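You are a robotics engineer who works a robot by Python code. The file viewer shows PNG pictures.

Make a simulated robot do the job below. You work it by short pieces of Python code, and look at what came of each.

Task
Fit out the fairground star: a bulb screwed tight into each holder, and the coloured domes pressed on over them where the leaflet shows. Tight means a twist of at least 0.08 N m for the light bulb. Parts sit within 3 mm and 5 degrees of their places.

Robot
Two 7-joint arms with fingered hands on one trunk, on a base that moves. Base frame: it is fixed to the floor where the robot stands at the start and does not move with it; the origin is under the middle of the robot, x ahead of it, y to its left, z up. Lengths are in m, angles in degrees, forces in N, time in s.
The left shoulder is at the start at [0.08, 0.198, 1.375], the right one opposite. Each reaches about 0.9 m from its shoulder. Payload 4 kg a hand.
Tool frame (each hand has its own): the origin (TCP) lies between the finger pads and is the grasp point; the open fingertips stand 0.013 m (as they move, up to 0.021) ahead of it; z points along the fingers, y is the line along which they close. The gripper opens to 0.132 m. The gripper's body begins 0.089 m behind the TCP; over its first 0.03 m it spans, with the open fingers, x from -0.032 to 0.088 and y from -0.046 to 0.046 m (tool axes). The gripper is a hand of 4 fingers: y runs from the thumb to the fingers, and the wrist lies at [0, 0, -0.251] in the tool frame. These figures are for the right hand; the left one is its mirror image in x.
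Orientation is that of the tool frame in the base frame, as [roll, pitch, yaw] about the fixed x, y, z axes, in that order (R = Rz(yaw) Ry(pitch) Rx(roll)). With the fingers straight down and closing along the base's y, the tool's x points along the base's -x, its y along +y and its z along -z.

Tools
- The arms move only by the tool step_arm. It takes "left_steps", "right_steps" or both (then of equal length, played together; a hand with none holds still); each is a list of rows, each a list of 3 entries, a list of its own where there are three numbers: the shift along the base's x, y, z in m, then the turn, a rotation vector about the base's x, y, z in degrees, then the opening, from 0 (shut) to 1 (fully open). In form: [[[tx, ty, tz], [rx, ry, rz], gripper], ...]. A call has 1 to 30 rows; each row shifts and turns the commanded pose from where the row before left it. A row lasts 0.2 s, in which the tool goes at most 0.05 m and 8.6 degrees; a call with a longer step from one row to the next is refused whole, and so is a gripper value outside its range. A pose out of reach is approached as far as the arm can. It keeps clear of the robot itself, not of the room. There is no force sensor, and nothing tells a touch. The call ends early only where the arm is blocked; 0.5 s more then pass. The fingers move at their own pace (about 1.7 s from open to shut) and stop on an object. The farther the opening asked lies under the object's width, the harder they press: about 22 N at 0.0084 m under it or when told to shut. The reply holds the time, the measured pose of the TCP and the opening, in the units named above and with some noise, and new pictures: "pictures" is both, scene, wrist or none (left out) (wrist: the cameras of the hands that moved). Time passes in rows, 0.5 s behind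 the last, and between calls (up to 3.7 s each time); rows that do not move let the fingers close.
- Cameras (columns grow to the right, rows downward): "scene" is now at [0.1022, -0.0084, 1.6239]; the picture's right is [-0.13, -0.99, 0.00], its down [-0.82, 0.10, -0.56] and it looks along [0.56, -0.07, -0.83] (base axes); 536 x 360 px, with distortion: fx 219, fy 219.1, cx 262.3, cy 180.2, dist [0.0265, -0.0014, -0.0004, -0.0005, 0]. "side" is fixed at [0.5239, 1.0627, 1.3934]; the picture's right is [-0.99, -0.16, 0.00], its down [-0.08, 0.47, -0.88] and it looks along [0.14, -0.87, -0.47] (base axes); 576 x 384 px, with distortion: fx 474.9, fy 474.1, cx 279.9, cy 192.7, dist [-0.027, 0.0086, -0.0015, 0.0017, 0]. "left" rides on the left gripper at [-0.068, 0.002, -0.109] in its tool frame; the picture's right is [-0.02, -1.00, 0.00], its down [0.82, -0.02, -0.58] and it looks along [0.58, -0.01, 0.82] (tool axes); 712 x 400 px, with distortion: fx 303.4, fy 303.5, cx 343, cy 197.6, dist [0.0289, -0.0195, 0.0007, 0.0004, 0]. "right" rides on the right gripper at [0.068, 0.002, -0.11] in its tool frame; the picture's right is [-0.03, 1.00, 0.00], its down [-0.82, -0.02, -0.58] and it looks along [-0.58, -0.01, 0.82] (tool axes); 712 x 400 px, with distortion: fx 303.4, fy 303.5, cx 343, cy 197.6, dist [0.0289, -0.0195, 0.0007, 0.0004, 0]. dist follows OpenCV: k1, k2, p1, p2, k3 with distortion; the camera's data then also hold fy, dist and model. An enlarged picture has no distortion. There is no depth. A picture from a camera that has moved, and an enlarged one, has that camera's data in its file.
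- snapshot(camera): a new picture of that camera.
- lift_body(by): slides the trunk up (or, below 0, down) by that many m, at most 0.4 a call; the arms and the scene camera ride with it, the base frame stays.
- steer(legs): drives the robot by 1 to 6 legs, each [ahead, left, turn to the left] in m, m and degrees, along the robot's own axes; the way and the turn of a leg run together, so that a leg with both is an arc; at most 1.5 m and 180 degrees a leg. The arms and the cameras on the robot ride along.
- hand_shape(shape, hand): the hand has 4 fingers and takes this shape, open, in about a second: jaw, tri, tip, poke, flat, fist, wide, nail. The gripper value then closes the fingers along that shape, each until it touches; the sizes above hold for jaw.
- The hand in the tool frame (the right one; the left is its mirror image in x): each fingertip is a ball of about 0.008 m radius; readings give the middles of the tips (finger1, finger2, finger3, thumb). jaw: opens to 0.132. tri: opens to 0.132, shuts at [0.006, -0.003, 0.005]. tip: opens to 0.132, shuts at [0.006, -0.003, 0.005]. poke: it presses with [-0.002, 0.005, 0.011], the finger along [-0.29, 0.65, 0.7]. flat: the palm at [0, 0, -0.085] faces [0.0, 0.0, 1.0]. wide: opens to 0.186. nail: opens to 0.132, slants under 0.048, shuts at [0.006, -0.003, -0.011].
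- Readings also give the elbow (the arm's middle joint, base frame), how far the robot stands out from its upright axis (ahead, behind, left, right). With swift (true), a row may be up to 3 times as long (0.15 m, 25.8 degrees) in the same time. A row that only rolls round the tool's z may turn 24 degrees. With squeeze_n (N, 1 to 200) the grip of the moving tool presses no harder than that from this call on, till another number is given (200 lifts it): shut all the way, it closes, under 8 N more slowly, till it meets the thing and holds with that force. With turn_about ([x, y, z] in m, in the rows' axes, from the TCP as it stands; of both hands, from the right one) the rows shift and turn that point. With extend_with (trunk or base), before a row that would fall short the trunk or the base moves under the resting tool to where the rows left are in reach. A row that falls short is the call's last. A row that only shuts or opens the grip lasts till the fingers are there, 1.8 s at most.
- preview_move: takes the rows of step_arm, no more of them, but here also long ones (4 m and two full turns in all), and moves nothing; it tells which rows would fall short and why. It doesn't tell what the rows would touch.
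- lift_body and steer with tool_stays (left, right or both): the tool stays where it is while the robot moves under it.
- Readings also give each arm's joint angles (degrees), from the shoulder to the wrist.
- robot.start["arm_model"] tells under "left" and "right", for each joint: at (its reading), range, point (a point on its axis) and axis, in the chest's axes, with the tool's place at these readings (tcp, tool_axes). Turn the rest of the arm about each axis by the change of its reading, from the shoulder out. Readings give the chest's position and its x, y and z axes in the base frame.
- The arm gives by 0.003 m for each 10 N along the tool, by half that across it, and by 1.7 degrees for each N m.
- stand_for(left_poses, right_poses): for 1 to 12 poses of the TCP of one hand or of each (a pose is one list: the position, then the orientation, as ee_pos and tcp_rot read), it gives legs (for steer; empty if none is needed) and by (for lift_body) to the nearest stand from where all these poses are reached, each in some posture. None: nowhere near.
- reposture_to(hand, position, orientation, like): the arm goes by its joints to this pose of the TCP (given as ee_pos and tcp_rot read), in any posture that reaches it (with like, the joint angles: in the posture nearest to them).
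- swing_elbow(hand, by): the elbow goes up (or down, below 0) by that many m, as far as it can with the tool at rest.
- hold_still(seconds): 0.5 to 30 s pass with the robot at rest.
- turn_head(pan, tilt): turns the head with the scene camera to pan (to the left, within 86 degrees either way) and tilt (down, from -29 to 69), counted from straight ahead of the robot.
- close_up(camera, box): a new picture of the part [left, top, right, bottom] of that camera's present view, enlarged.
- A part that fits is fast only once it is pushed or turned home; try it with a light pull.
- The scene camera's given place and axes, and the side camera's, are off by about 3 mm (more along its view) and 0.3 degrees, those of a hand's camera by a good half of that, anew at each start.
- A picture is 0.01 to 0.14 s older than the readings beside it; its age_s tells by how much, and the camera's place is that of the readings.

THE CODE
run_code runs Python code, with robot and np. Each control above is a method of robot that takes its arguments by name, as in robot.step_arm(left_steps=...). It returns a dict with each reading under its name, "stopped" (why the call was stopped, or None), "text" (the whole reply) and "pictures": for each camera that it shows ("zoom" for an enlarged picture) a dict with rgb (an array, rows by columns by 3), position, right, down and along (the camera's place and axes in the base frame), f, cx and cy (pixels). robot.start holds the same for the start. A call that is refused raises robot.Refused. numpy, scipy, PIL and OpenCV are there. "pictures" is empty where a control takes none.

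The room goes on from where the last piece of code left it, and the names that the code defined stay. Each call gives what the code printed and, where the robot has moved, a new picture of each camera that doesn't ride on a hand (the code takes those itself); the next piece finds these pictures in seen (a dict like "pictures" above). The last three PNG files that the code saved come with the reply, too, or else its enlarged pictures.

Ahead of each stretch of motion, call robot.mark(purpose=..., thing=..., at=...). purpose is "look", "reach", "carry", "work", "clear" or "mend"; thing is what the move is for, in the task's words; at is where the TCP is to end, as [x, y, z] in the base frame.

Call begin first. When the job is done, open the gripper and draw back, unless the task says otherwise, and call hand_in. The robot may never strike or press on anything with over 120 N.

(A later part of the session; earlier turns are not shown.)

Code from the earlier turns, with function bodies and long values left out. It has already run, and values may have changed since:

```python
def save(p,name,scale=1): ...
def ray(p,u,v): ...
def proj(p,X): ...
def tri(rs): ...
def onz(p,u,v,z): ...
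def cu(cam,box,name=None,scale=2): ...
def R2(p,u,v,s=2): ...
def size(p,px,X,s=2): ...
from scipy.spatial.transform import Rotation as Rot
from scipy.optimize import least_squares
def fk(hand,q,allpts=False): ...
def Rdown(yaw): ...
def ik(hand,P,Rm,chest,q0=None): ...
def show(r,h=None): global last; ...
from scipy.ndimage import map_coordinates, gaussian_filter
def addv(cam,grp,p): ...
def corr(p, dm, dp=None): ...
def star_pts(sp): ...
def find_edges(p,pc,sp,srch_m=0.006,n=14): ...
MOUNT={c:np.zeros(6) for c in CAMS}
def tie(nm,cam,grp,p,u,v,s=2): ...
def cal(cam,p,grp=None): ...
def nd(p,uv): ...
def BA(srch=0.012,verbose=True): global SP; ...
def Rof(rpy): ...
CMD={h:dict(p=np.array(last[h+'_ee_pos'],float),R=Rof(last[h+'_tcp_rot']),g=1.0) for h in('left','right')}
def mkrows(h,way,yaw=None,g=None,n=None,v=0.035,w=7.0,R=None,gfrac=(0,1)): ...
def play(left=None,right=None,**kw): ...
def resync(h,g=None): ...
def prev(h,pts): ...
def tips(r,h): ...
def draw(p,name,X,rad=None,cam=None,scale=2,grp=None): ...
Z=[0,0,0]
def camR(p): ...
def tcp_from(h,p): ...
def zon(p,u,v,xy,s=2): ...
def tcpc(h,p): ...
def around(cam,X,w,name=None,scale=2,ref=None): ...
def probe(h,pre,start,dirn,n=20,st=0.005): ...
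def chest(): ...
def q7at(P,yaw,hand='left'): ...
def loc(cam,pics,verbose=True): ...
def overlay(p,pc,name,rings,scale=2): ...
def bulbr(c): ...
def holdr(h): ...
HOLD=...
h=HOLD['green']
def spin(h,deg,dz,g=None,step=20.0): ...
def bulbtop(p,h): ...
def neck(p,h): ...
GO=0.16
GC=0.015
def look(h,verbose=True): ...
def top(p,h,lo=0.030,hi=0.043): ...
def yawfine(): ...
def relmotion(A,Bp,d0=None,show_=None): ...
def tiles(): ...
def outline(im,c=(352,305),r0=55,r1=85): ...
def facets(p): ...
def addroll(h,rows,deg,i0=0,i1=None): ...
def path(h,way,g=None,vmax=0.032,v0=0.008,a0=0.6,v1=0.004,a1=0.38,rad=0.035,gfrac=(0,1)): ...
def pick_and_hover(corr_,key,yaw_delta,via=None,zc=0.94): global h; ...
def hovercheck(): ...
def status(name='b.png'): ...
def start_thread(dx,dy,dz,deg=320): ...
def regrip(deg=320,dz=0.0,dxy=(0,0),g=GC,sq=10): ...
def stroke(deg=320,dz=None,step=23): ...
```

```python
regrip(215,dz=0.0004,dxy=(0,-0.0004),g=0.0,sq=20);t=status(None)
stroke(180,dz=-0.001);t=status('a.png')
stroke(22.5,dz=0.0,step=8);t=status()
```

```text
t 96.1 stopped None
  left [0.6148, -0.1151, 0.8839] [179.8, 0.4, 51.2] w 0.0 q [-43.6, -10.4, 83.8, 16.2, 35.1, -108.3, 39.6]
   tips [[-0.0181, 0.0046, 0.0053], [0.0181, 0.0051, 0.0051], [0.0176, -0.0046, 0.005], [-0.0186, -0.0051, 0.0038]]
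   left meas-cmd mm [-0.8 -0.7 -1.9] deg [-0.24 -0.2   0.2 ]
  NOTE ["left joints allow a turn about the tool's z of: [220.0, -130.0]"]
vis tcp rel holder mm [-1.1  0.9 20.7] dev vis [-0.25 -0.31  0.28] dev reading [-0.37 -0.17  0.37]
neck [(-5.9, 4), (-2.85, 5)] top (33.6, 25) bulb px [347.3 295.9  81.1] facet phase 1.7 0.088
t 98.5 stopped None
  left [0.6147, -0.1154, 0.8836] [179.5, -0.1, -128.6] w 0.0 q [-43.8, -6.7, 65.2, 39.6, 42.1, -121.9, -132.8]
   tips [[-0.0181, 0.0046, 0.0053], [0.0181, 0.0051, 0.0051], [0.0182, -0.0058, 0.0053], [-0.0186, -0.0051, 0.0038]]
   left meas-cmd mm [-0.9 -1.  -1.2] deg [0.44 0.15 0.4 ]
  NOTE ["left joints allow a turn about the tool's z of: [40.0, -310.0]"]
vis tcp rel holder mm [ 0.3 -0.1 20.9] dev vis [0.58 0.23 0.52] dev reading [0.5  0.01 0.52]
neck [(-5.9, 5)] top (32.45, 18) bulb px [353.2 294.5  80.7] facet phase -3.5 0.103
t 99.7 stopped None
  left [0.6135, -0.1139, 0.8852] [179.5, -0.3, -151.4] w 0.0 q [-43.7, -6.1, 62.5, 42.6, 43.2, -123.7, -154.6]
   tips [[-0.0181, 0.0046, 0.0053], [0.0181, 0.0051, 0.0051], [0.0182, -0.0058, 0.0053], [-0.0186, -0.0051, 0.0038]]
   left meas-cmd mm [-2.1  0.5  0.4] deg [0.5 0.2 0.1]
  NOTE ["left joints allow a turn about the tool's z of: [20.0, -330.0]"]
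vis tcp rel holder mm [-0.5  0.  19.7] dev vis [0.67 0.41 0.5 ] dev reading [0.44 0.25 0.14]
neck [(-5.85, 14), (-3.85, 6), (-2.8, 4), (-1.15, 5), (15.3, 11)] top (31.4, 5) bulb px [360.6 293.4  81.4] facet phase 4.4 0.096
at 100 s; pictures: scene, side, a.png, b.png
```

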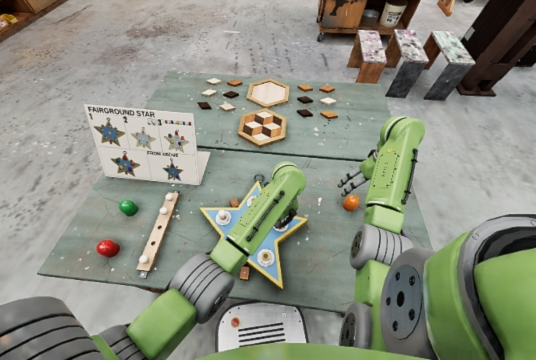

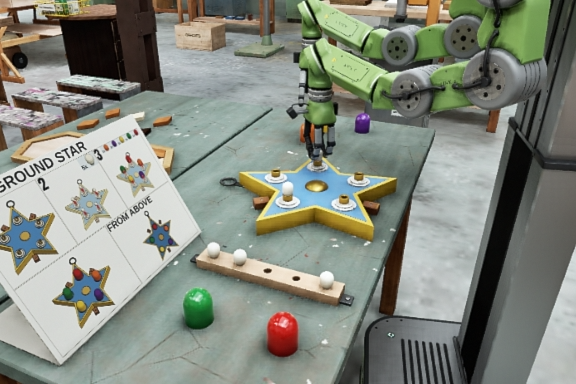

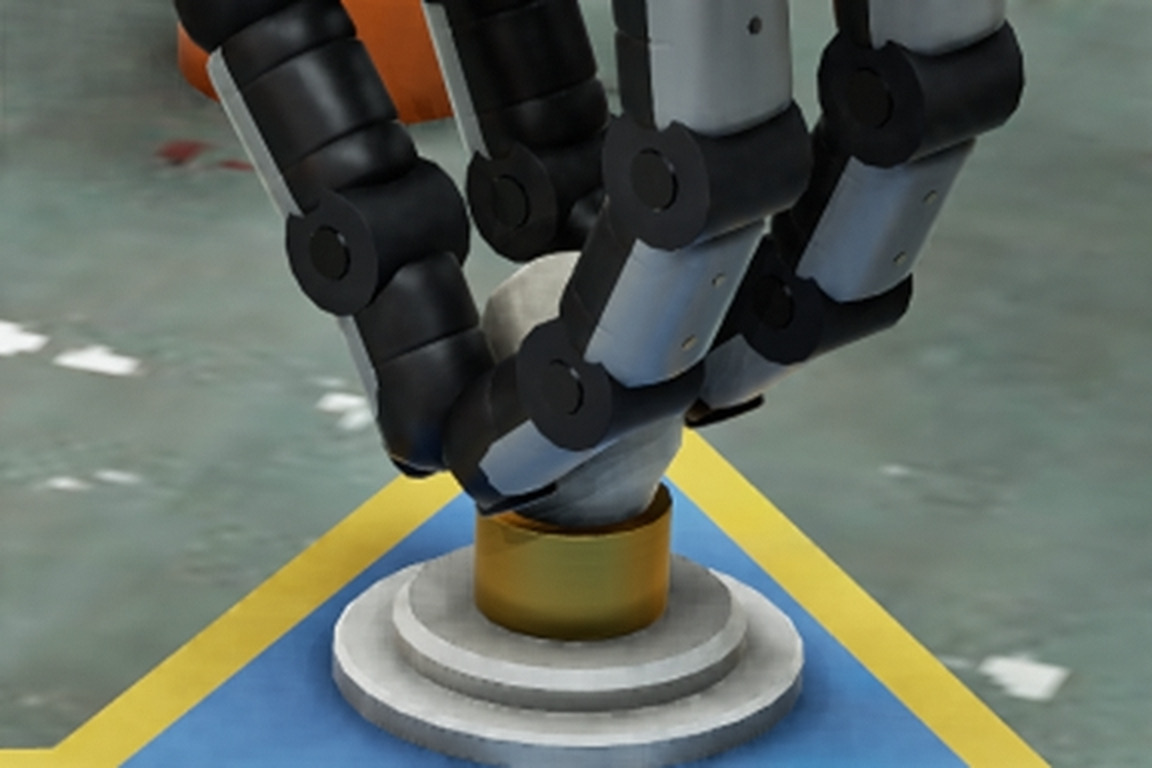

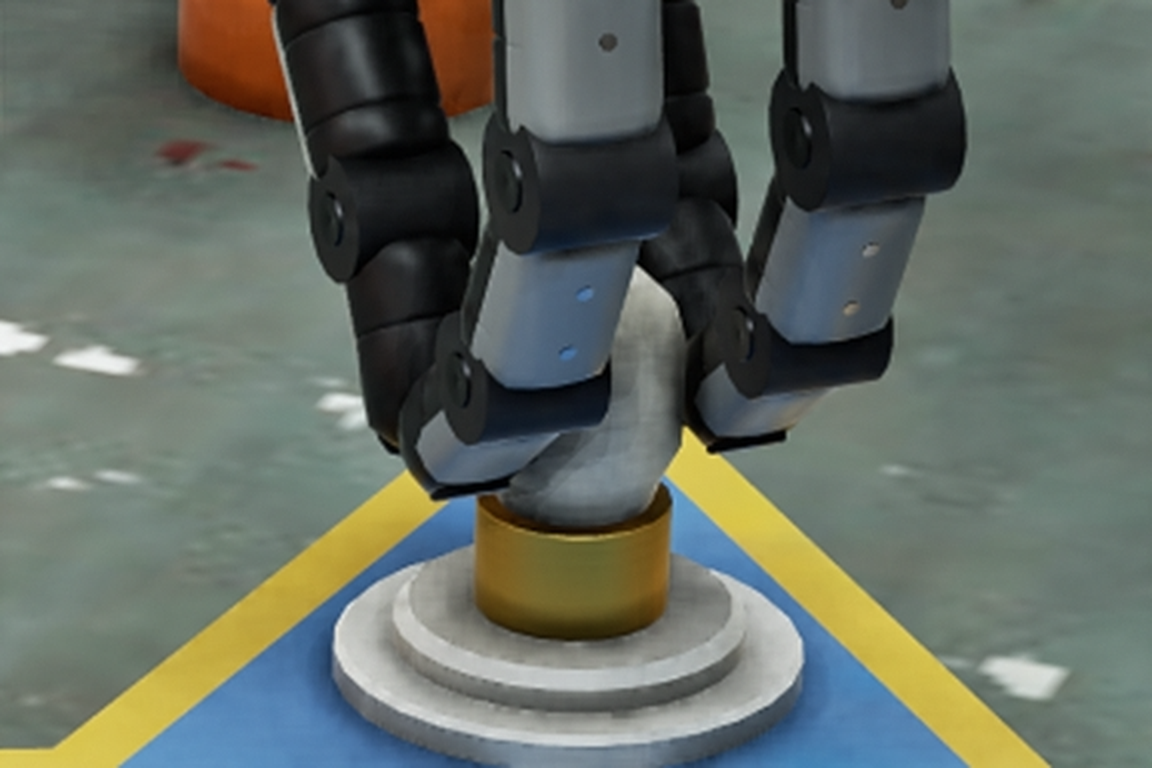

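```python
A0=tiles();dA=around('side',h+[0,0,0.017],52);lA0=cu('left',[262,60,422,220])
r=play([[[0,0,-0.0027],Z,0.0]]*3)
A1=tiles();dB=around('side',h+[0,0,0.017],52,'b.png');lA1=cu('left',[262,60,422,220])
relmotion(A0,A1);print(facets(lA0),facets(lA1));look(h)
save(dA,'a.png',2)
```

```text
t 100.7 stopped None
  left [0.6157, -0.1154, 0.8778] [179.5, -0.4, -151.6] w 0.0 q [-43.7, -5.6, 61.3, 42.6, 42.5, -122.4, -155.5]
   tips [[-0.0181, 0.0046, 0.0053], [0.0181, 0.0051, 0.0051], [0.0182, -0.005, 0.0052], [-0.0186, -0.0051, 0.0038]]
   left meas-cmd mm [ 0.1 -1.   1.1] deg [ 0.45  0.29 -0.1 ]
  NOTE ["left joints allow a turn about the tool's z of: [20.0, -330.0]"]
n 122 shift mm [ 0.42 -0.87 -5.64] rot deg [-0.088 -0.129 -0.617] sd [0.017 0.036 0.009] med res 0.8317397644276581
(array([360.5516, 293.3141,  81.4618]), np.float64(4.514913012685996), np.float64(0.09567648367336629)) (array([356.4073, 312.2443,  85.6832]), np.float64(-0.946844017104838), np.float64(0.07791330503404739))
vis tcp rel holder mm [ 0.1  0.1 14.6] dev vis [0.4  0.23 0.03] dev reading [0.36 0.16 0.08]
at 101 s; pictures: scene, side, b.png, a.png
```

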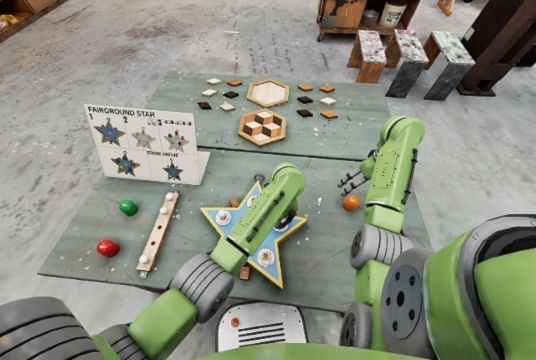

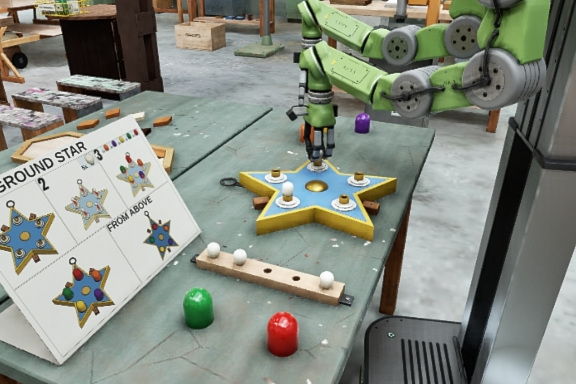

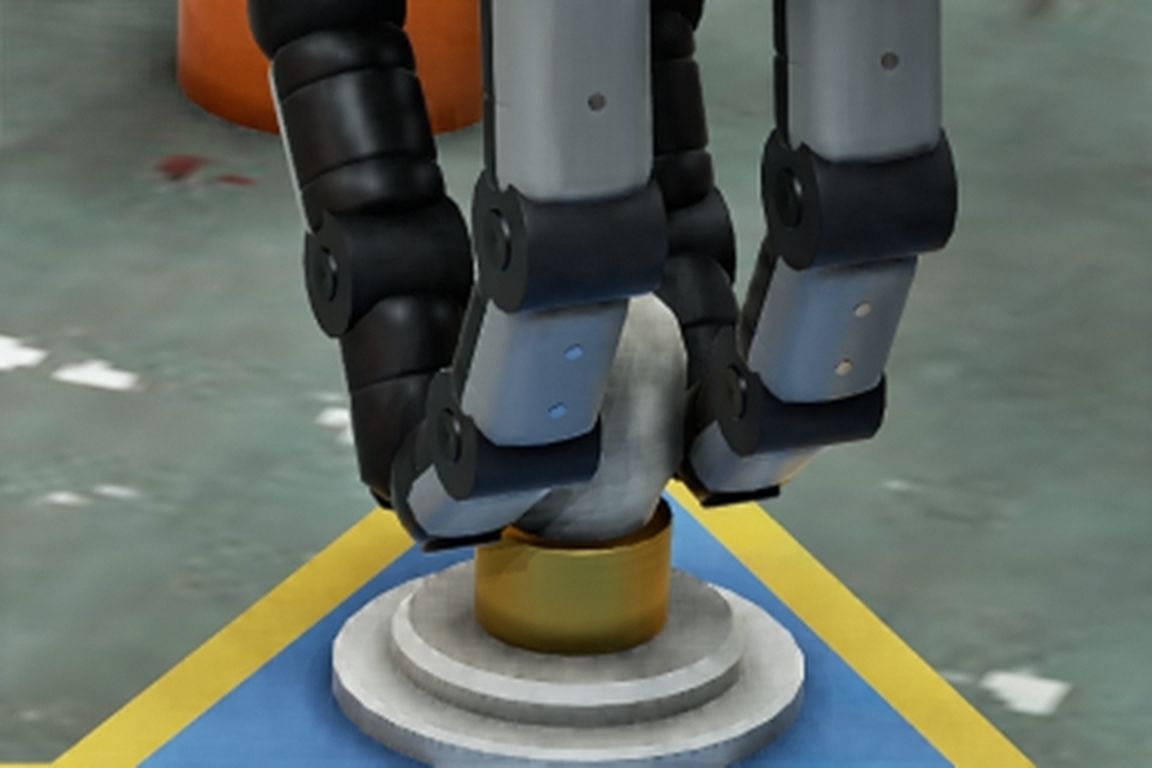

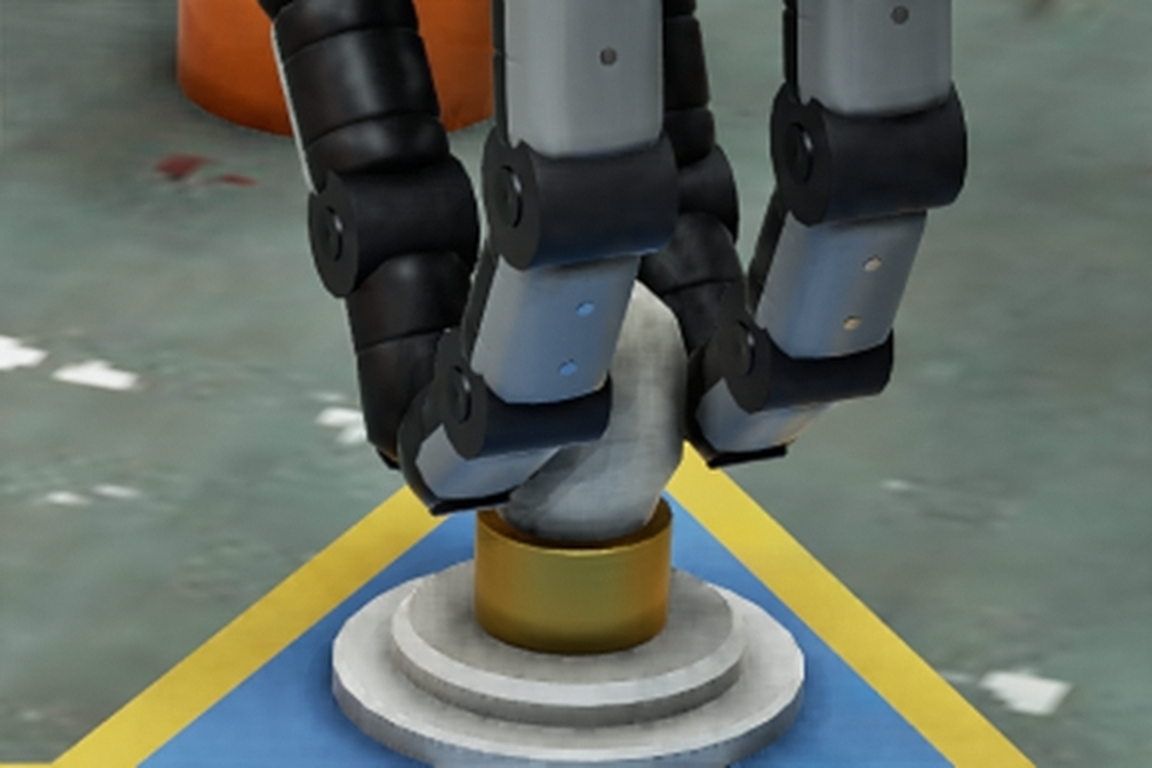

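```python
r=play([[Z,Z,0.22]])
A2=tiles();relmotion(A1,A2);relmotion(A0,A2);look(h)
dC=around('side',h+[0,0,0.017],52,'b.png');print(top(dC,h),neck(dC,h))
save(lA0,'a.png',1.5);save(lA1,'c.png',1.5)
```

```text
t 101.6 stopped None
  left [0.6146, -0.1139, 0.8759] [179.6, -0.4, -151.5] w 0.0283 q [-43.7, -5.7, 61.2, 42.6, 42.4, -122.2, -155.5]
   tips [[-0.018, 0.0219, 0.0049], [0.0181, 0.0219, 0.0053], [0.0184, -0.0232, 0.0051], [-0.0175, -0.0224, 0.0047]]
   left meas-cmd mm [-1.   0.5 -0.8] deg [ 0.36  0.24 -0.  ]
  NOTE ["left joints allow a turn about the tool's z of: [20.0, -330.0]"]
n 118 shift mm [ 0.03  0.36 -2.28] rot deg [0.067 0.079 0.076] sd [0.016 0.032 0.008] med res 0.6534261055145957
n 100 shift mm [ 0.95 -0.57 -7.69] rot deg [ 0.018  0.087 -0.566] sd [0.023 0.075 0.014] med res 4.087176506301221
vis tcp rel holder mm [-0.   0.5 12.4] dev vis [0.5  0.24 0.13] dev reading [0.42 0.19 0.21]
(39.2, 9) [(2.5, 16)]
at 102 s; pictures: scene, side, b.png, a.png, c.png
```

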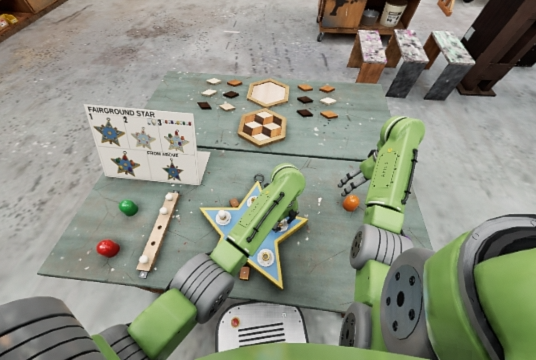

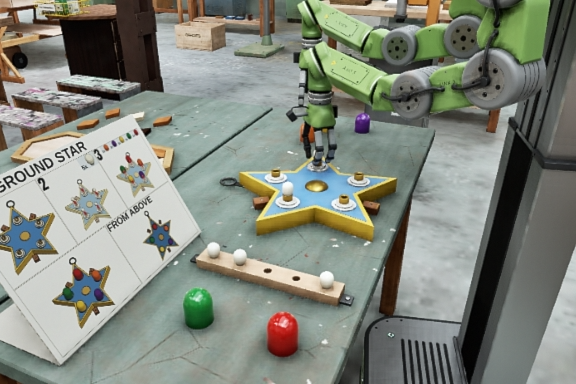

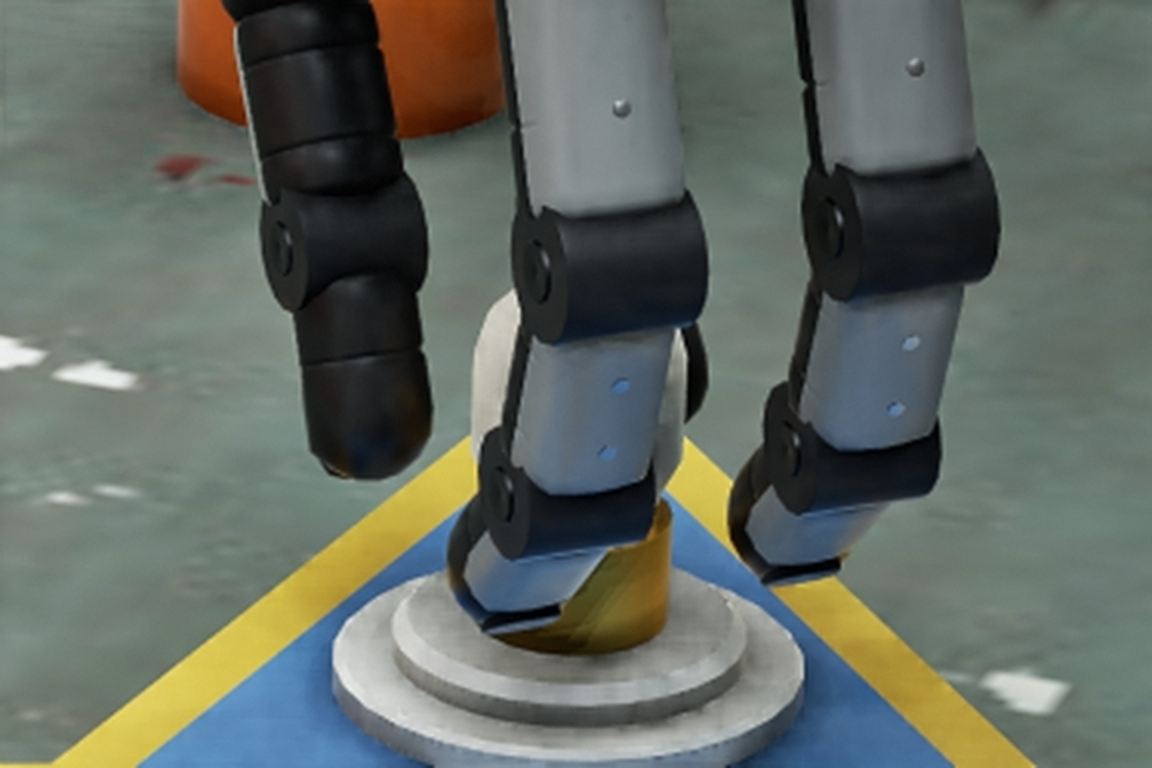

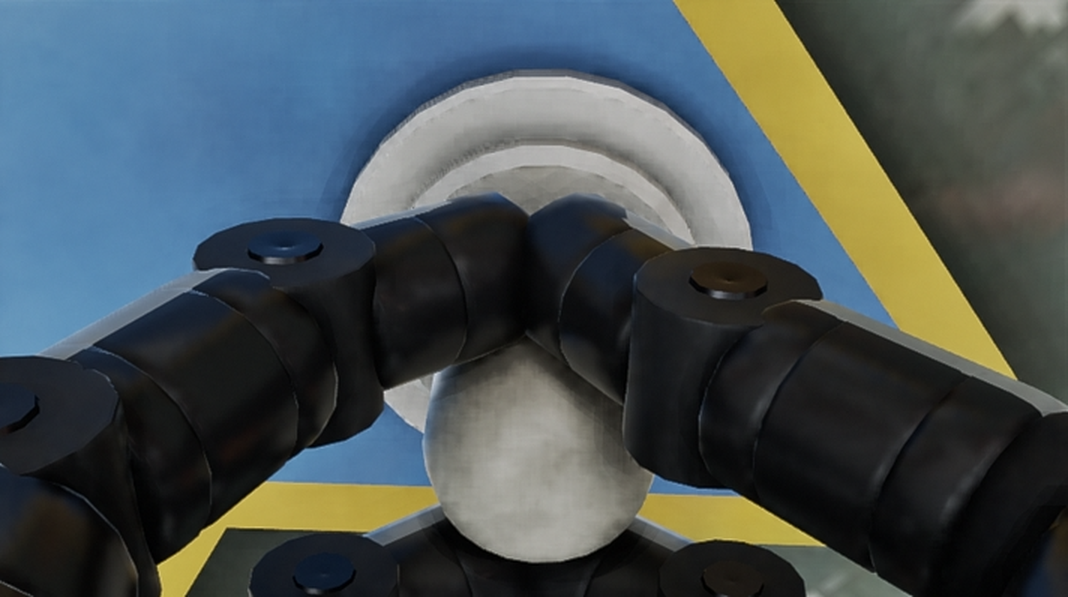

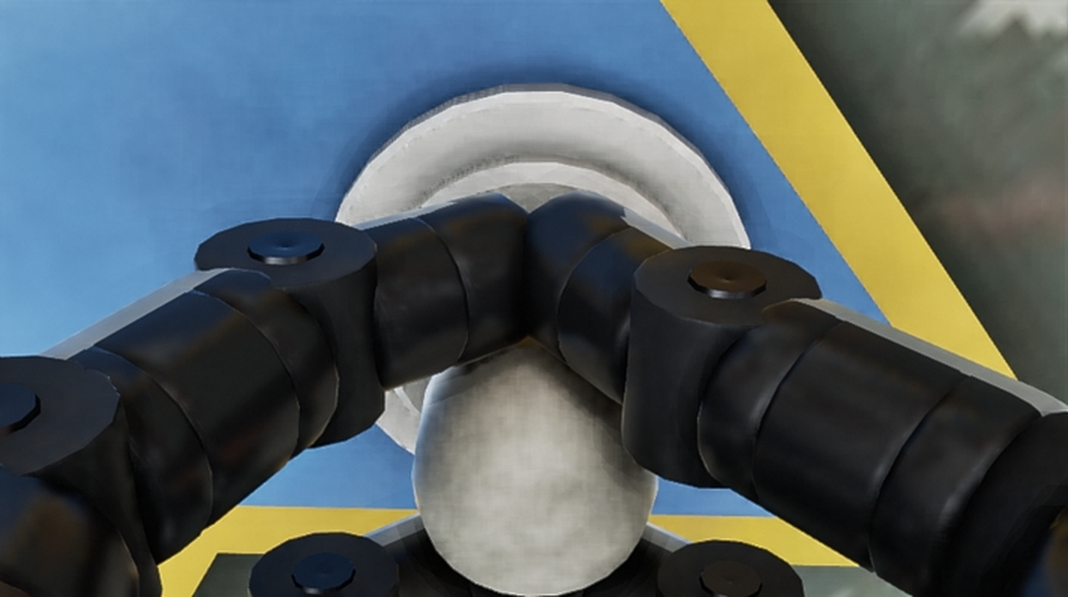

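```python
OFF=0.018
def orbit(deg,s0,s1,dz=0.0,g=None,step=8.2,ease=True,n=None):
    """turn about the vertical axis through the bulb; TCP stands s along the tool's x from that axis"""
    n=n or int(np.ceil(abs(deg)/step))+(1 if ease else 0)
    k=np.arange(n)+.5;wv=np.minimum(1,np.minimum(k,n-k)/1.0) if ease else np.ones(n);wv=wv/wv.sum();c=np.r_[0,np.cumsum(wv)]
    x0=CMD['left']['R'].apply([1,0,0]);x0[2]=0;x0/=np.linalg.norm(x0);g=CMD['left']['g'] if g is None else g
    P=[(s0+(s1-s0)*t)*Rot.from_euler('z',deg*t,degrees=True).apply(x0)+[0,0,dz*t] for t in c]
    return [[(P[i+1]-P[i]).tolist(),[0,0,float(deg*wv[i])],g] for i in range(n)]
robot.mark(purpose='work',thing='light bulb',at=[float(h[0]),float(h[1]-0.018),0.888])
rows=orbit(55,0,OFF,dz=0.0112,g=0.29)
rows+=[[Z,Z,0.0]]
print(robot.preview_move(left_steps=rows)['text'][:40])
r=play(rows,squeeze_n=12)
A0=tiles();look(h);dA=around('side',h+[0,0,0.017],62,'b.png');lA0=cu('left',[262,60,422,220],'a.png',1.5)
```

```text
every row is in reach
left fingertips at
t 104.9 stopped None
  left [0.6141, -0.1314, 0.8861] [179.5, -0.1, -96.5] w 0.0192 q [-45.4, -4.9, 67.8, 33.2, 40.5, -118.7, -100.8]
   tips [[-0.0181, 0.019, 0.0045], [0.0178, 0.0109, 0.0054], [0.0173, -0.0107, 0.006], [-0.0173, -0.0211, 0.0047]]
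   left meas-cmd mm [ 0.5  0.9 -1.8] deg [ 0.32  0.5  -0.  ]
  NOTE ["left joints allow a turn about the tool's z of: [80.0, -280.0]"]
vis tcp rel holder mm [ -2.  -16.2  23.1] dev vis [0.28 0.36 0.19] dev reading [0.26 0.33 0.31]
at 105 s; pictures: scene, side, b.png, a.png
```

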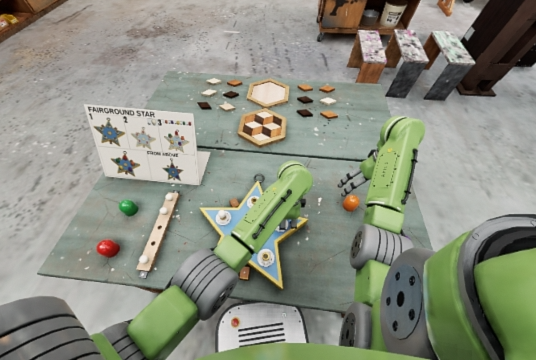

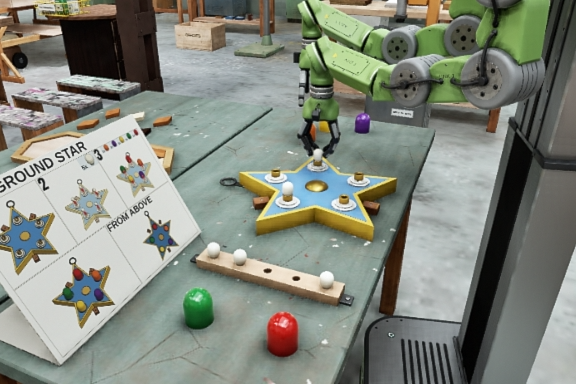

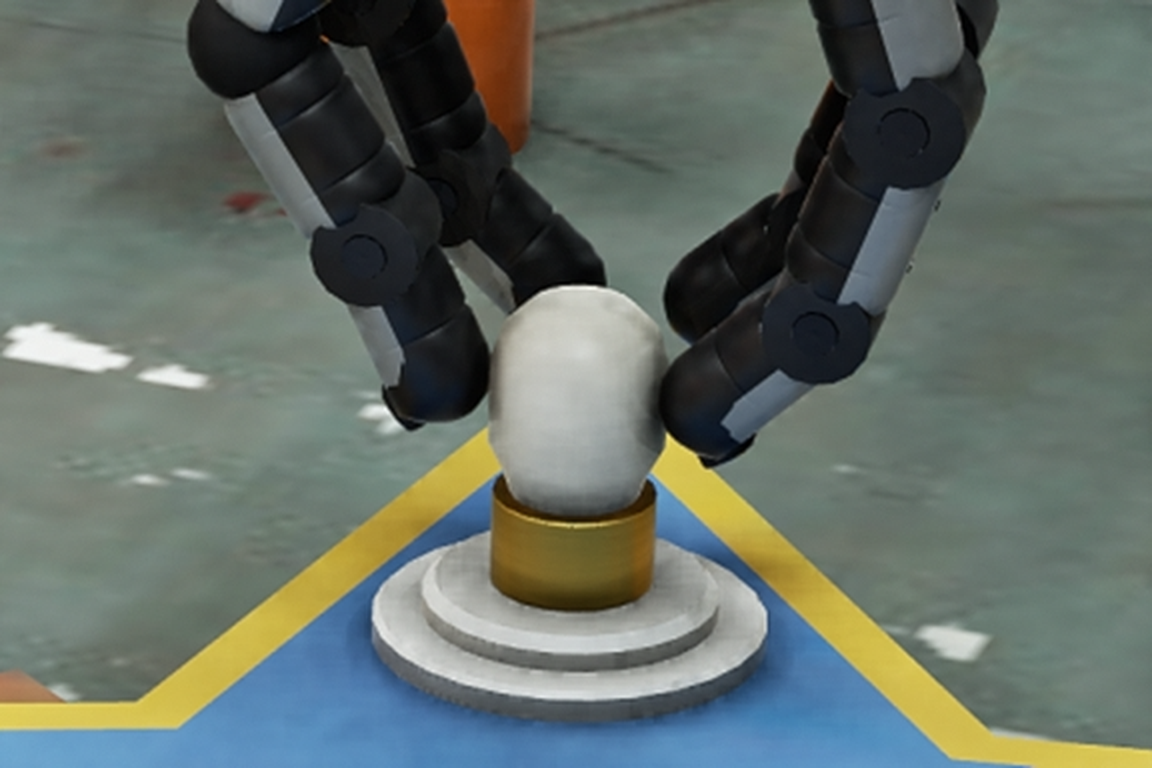

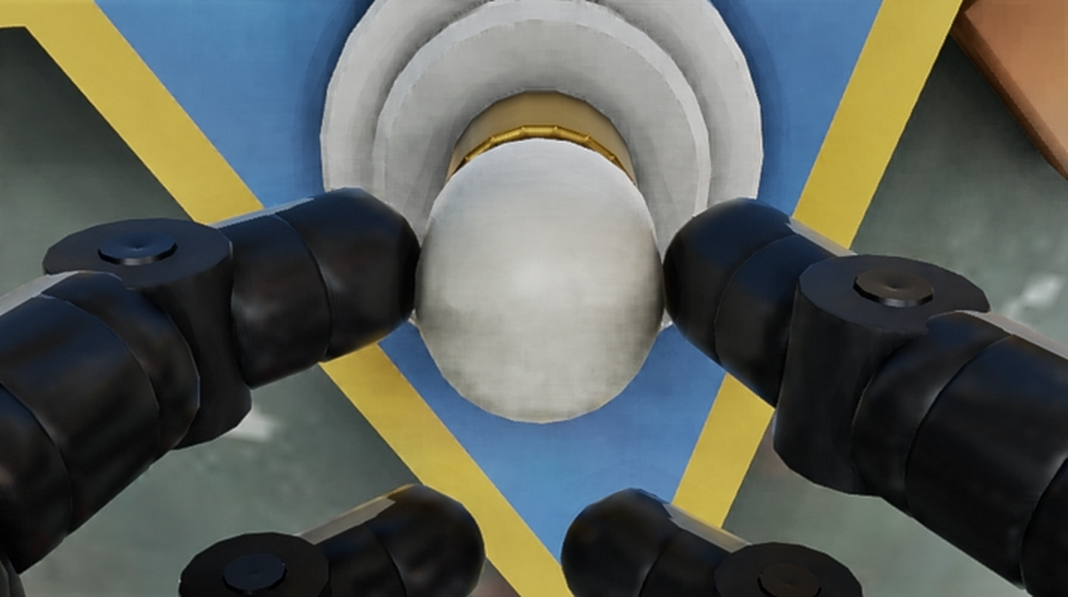

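```python
r=play([[[0,0,-0.002],Z,0.0]]*3)
A1=tiles();relmotion(A0,A1);look(h);dB=around('side',h+[0,0,0.017],62,'b.png');lA1=cu('left',[262,60,422,220],'a.png',1.5)
```

```text
t 106.0 stopped None
  left [0.614, -0.1324, 0.8847] [179.8, 0.1, -96.4] w 0.0156 q [-45.4, -4.5, 67.2, 33.2, 40.0, -118.1, -101.1]
   tips [[-0.0186, 0.0177, 0.005], [0.0183, 0.006, 0.0034], [0.0183, -0.0045, 0.0042], [-0.0188, -0.0183, 0.0037]]
   left meas-cmd mm [ 0.4 -0.1  2.8] deg [0.48 0.18 0.1 ]
  NOTE ["left joints allow a turn about the tool's z of: [80.0, -280.0]"]
n 154 shift mm [ 0.01  0.08 -2.63] rot deg [ 0.02  -0.205  0.045] sd [0.026 0.016 0.007] med res 1.1033563861041067
vis tcp rel holder mm [ -1.6 -16.3  20.4] dev vis [0.47 0.15 0.2 ] dev reading [0.51 0.13 0.17]
at 106 s; pictures: scene, side, b.png, a.png
```

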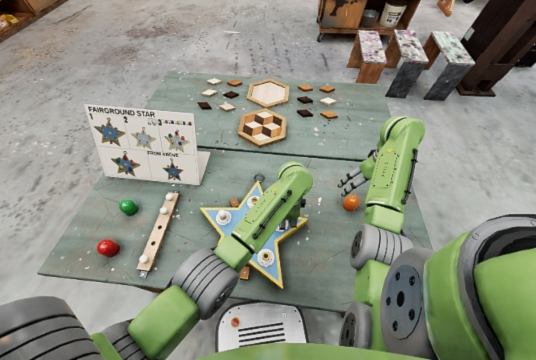

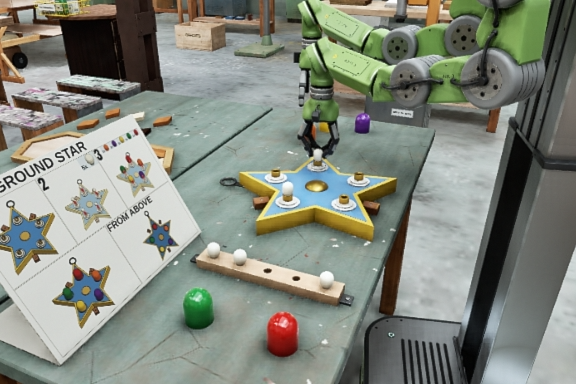

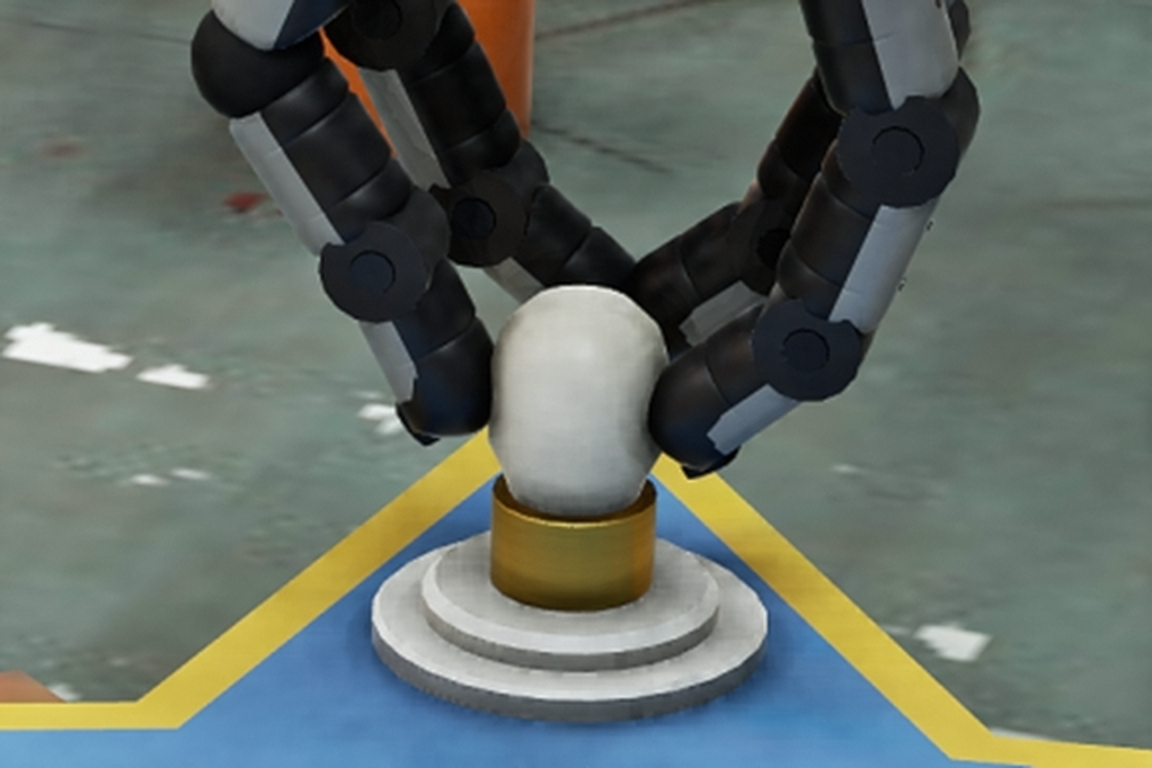

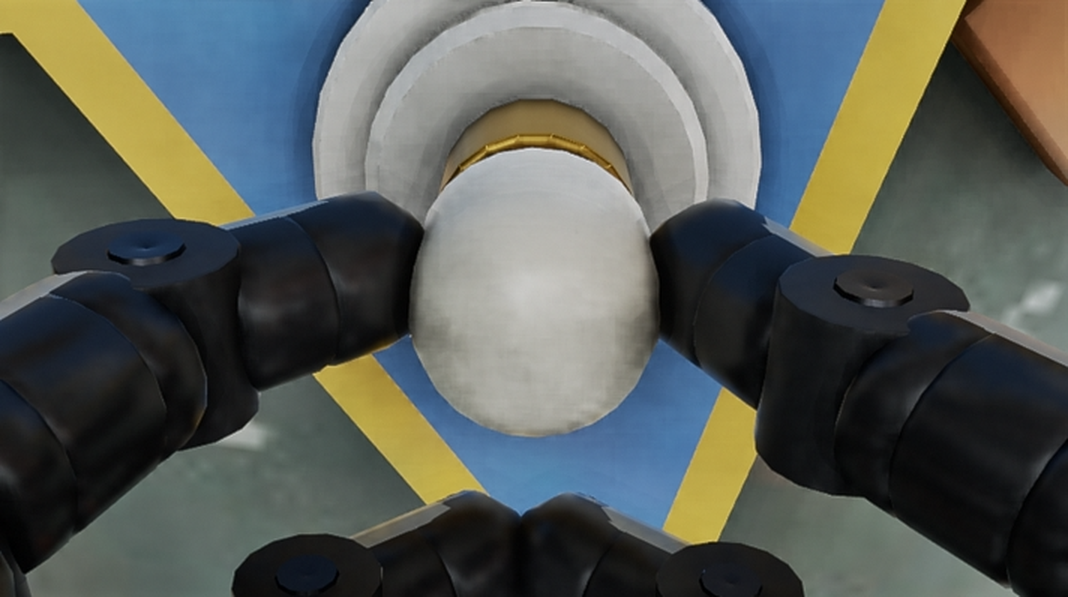

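```python
def facets2(p):
    im=np.asarray(p['rgb'],float);g=gaussian_filter(im[...,0]-0.6*im[...,2],0.8);c=(357,205);ang=np.radians(np.arange(50,131,1.0));rs=np.arange(60,105,0.1)
    for it in range(2):
        P=[]
        for a in ang:
            gr=sum(np.abs(np.gradient(map_coordinates(gaussian_filter(im[...,ch],0.8) if False else G[ch],[c[1]+rs*np.sin(a),c[0]+rs*np.cos(a)],order=1))) for G in [[gaussian_filter(im[...,k],0.9) for k in range(3)]] for ch in range(3)) if False else None
            v=map_coordinates(g,[c[1]+rs*np.sin(a),c[0]+rs*np.cos(a)],order=3);i=np.argmax(np.abs(np.gradient(v)));P.append([c[0]+rs[i]*np.cos(a),c[1]+rs[i]*np.sin(a)])
        P=np.array(P);s=least_squares(lambda x:np.hypot(P[:,0]-x[0],P[:,1]-x[1])-x[2],[*c,82],loss='cauchy',f_scale=0.5);c=s.x[:2]
    a=np.degrees(np.arctan2(P[:,1]-s.x[1],P[:,0]-s.x[0]));e=np.clip(s.fun,-1,1);e=e-gaussian_filter(e,6);m=(a>55)&(a<125)
    z=(e[m]*np.exp(2j*np.pi*(a[m]-90)/12.6)).mean()
    return np.round(s.x,1),round(np.angle(z)/2/np.pi*15,1),round(abs(z),3)
print(facets2(lA0),facets2(lA1))
rows=[[[0,0,0.005],Z,0.0],[Z,Z,0.0]]+orbit(-37.5,OFF,OFF,step=7)
print(robot.preview_move(left_steps=rows)['text'][:40])
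r=play(rows,squeeze_n=17)
A2=tiles();look(h);dB=around('side',h+[0,0,0.017],62,'b.png');lA2=cu('left',[262,60,422,220],'a.png',1.5);print(facets2(lA2),top(dA,h),top(dB,h))
```

```text
(array([359.1, 199.1,  82.4]), np.float64(-1.2), np.float64(0.094)) (array([356. , 205.3,  85.5]), np.float64(-1.4), np.float64(0.109))
every row is in reach
left fingertips at
t 108.3 stopped None
  left [0.6016, -0.1286, 0.8856] [179.8, -0.4, -133.5] w 0.0149 q [-45.9, -7.1, 65.5, 39.9, 42.5, -121.8, -135.5]
   tips [[-0.0186, 0.0177, 0.005], [0.0183, 0.006, 0.0034], [0.018, -0.0045, 0.004], [-0.0191, -0.0186, 0.004]]
   left meas-cmd mm [-1.5 -1.2 -1.3] deg [0.13 0.2  0.5 ]
  NOTE ["left joints allow a turn about the tool's z of: [40.0, -310.0]"]
vis tcp rel holder mm [-13.2 -13.1  22.1] dev vis [0.08 0.35 0.67] dev reading [0.04 0.28 0.67]
(array([  5152.4, -15642.7,     60. ]), np.float64(0.0), np.float64(0.0)) (32.5, 51) (32.45, 32)
at 108 s; pictures: scene, side, b.png, a.png
```

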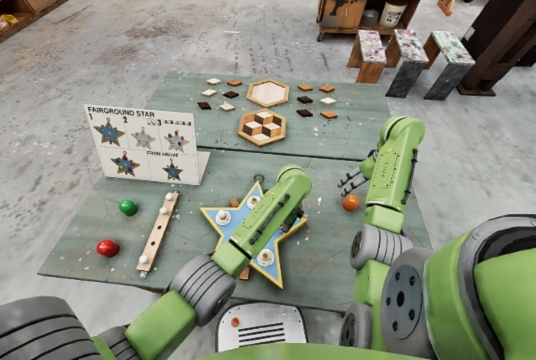

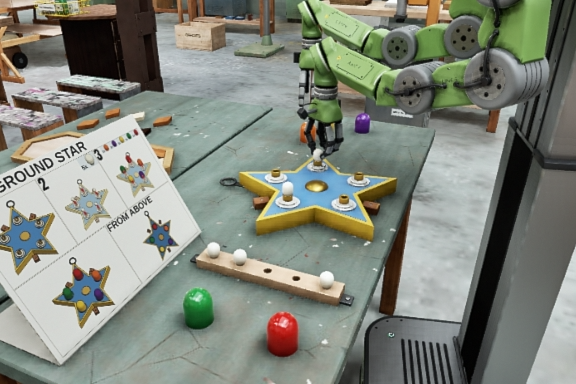

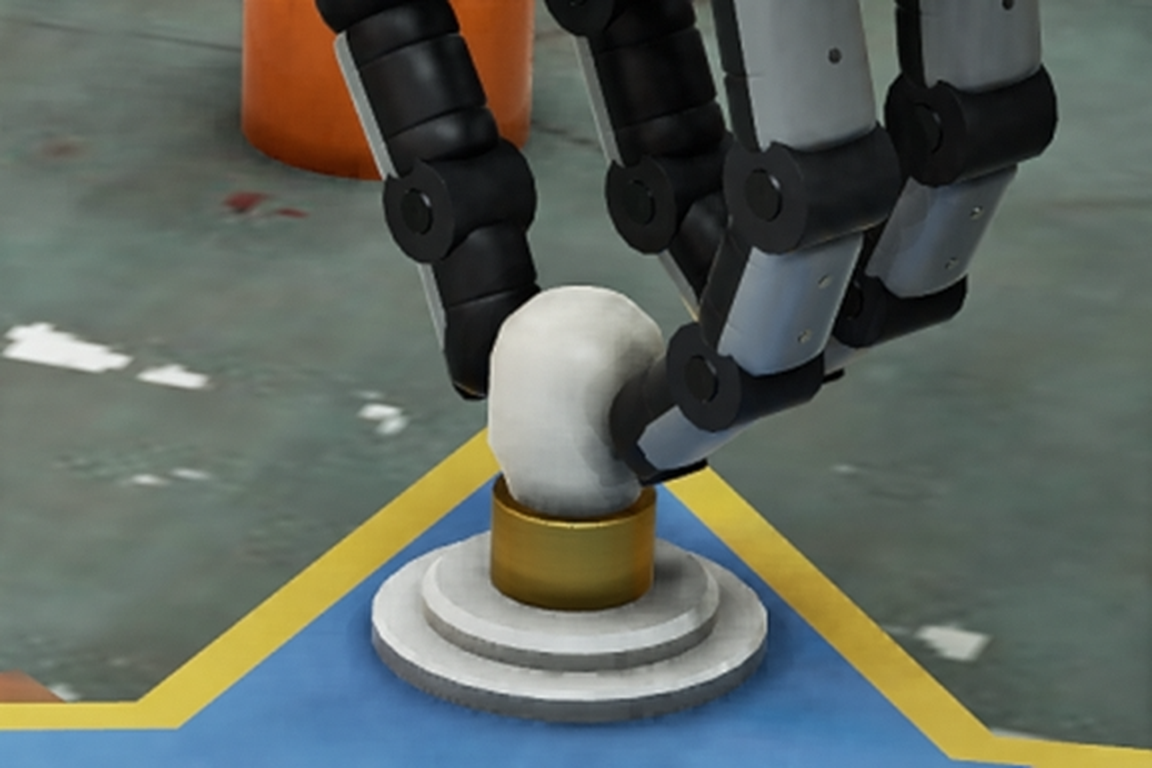

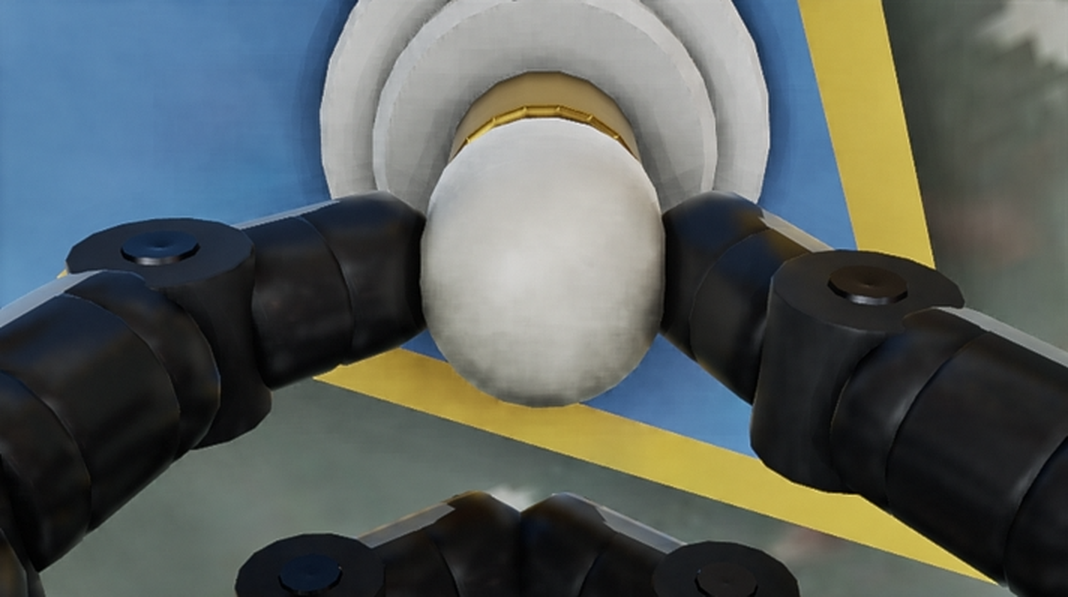

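```python
robot.mark(purpose='clear',thing='light bulb',at=[0.602,-0.128,0.93])
r=play([[Z,Z,0.32]])
A3=tiles();relmotion(A2,A3);look(h);dB=around('side',h+[0,0,0.017],62,'b.png');print(top(dB,h),neck(dB,h))
print(CMD['left']['p']-h,CMD['left']['R'].as_euler('xyz',degrees=True))
```

```text
t 109.7 stopped None
  left [0.6029, -0.1266, 0.886] [179.7, -0.4, -133.9] w 0.0443 q [-45.9, -7.2, 65.6, 39.9, 42.4, -122.1, -135.6]
   tips [[-0.0183, 0.0286, 0.0049], [0.0179, 0.0295, 0.0049], [0.0178, -0.0298, 0.0051], [-0.0178, -0.029, 0.005]]
   left meas-cmd mm [-0.2  0.8 -0.9] deg [0.2  0.27 0.1 ]
  NOTE ["left joints allow a turn about the tool's z of: [40.0, -310.0]"]
n 77 shift mm [0.73 0.75 0.6 ] rot deg [ 0.106 -0.099 -0.423] sd [0.031 0.045 0.01 ] med res 0.48032022598440416
vis tcp rel holder mm [-12.8 -12.1  22.4] dev vis [0.28 0.24 0.37] dev reading [0.33 0.21 0.44]
(32.45, 29) [(-5.6, 18), (-3.8, 6), (-0.5, 4)]
[-0.0119 -0.013   0.0214] [-179.9674   -0.3591 -134.0001]
at 110 s; pictures: scene, side, b.png
```

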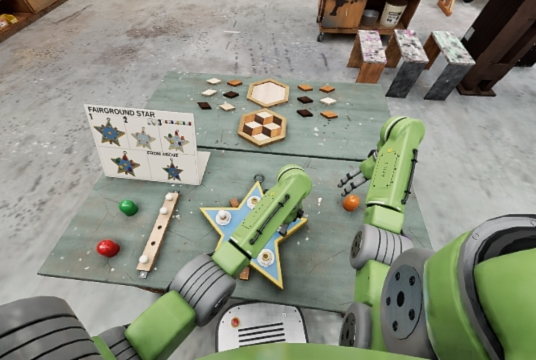

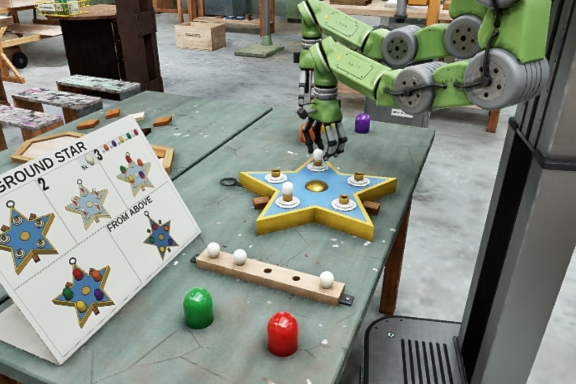

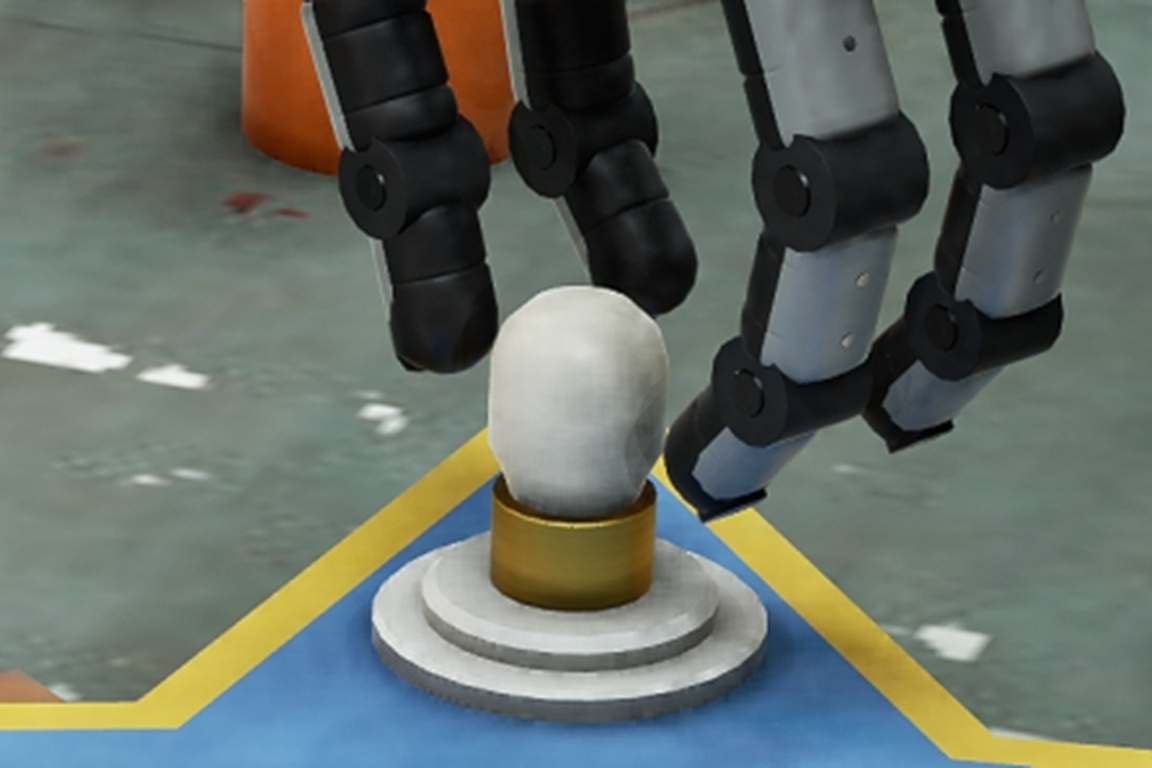

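```python
def yawof(hh='left'): return CMD[hh]['R'].as_euler('xyz',degrees=True)[2]
def go(rows,hand='left',**kw):
    t=robot.preview_move(**{hand+'_steps':rows})['text']
    if not t.startswith('every'): raise RuntimeError(t)
    r=play(**{hand:rows},**kw)
    if r['stopped'] or 'short' in r['text']: raise RuntimeError(r['text'])
    return r
h=HOLD['green'];yw=np.radians(yawof()+80);tg=h+[OFF*np.cos(yw),OFF*np.sin(yw),0.0218];p=CMD['left']['p']
robot.mark(purpose='reach',thing='light bulb',at=[float(x) for x in tg])
rows=path('left',[[p[0],p[1],0.94],[tg[0],tg[1],0.94],tg],a1=0.4,v1=0.005)
rows=addroll('left',rows,80,1,len(rows)-1);print(len(rows),np.round([x[1][2] for x in rows],1))
go(rows);look(h)
lA0=cu('left',[262,60,422,220],'a.png',1.5);dA=around('side',h+[0,0,0.017],62,'b.png');print(top(dA,h))
```

```text
13 [0.  2.8 8.3 8.3 8.3 8.3 8.3 8.3 8.3 8.3 8.3 2.8 0. ]
t 112.7 stopped None
  left [0.6779, 0.078, 0.8864] [179.4, -0.2, -53.8] w 0.0437 q [-16.7, -23.1, 80.4, 38.3, 40.3, -117.9, -87.2]
   tips [[-0.0183, 0.0286, 0.0049], [0.0179, 0.0295, 0.0049], [0.0178, -0.0298, 0.0051], [-0.0184, -0.0282, 0.0048]]
   left meas-cmd mm [ 1.   0.7 -0.9] deg [-0.23  0.14  0.2 ]
  NOTE ["left joints allow a turn about the tool's z of: [90.0, -260.0]"]
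vis tcp rel holder mm [  9.8 -13.   23.8] dev vis [-0.28  0.18  0.34] dev reading [-0.1   0.11  0.4 ]
(33.2, 16)
at 113 s; pictures: scene, side, a.png, b.png
```

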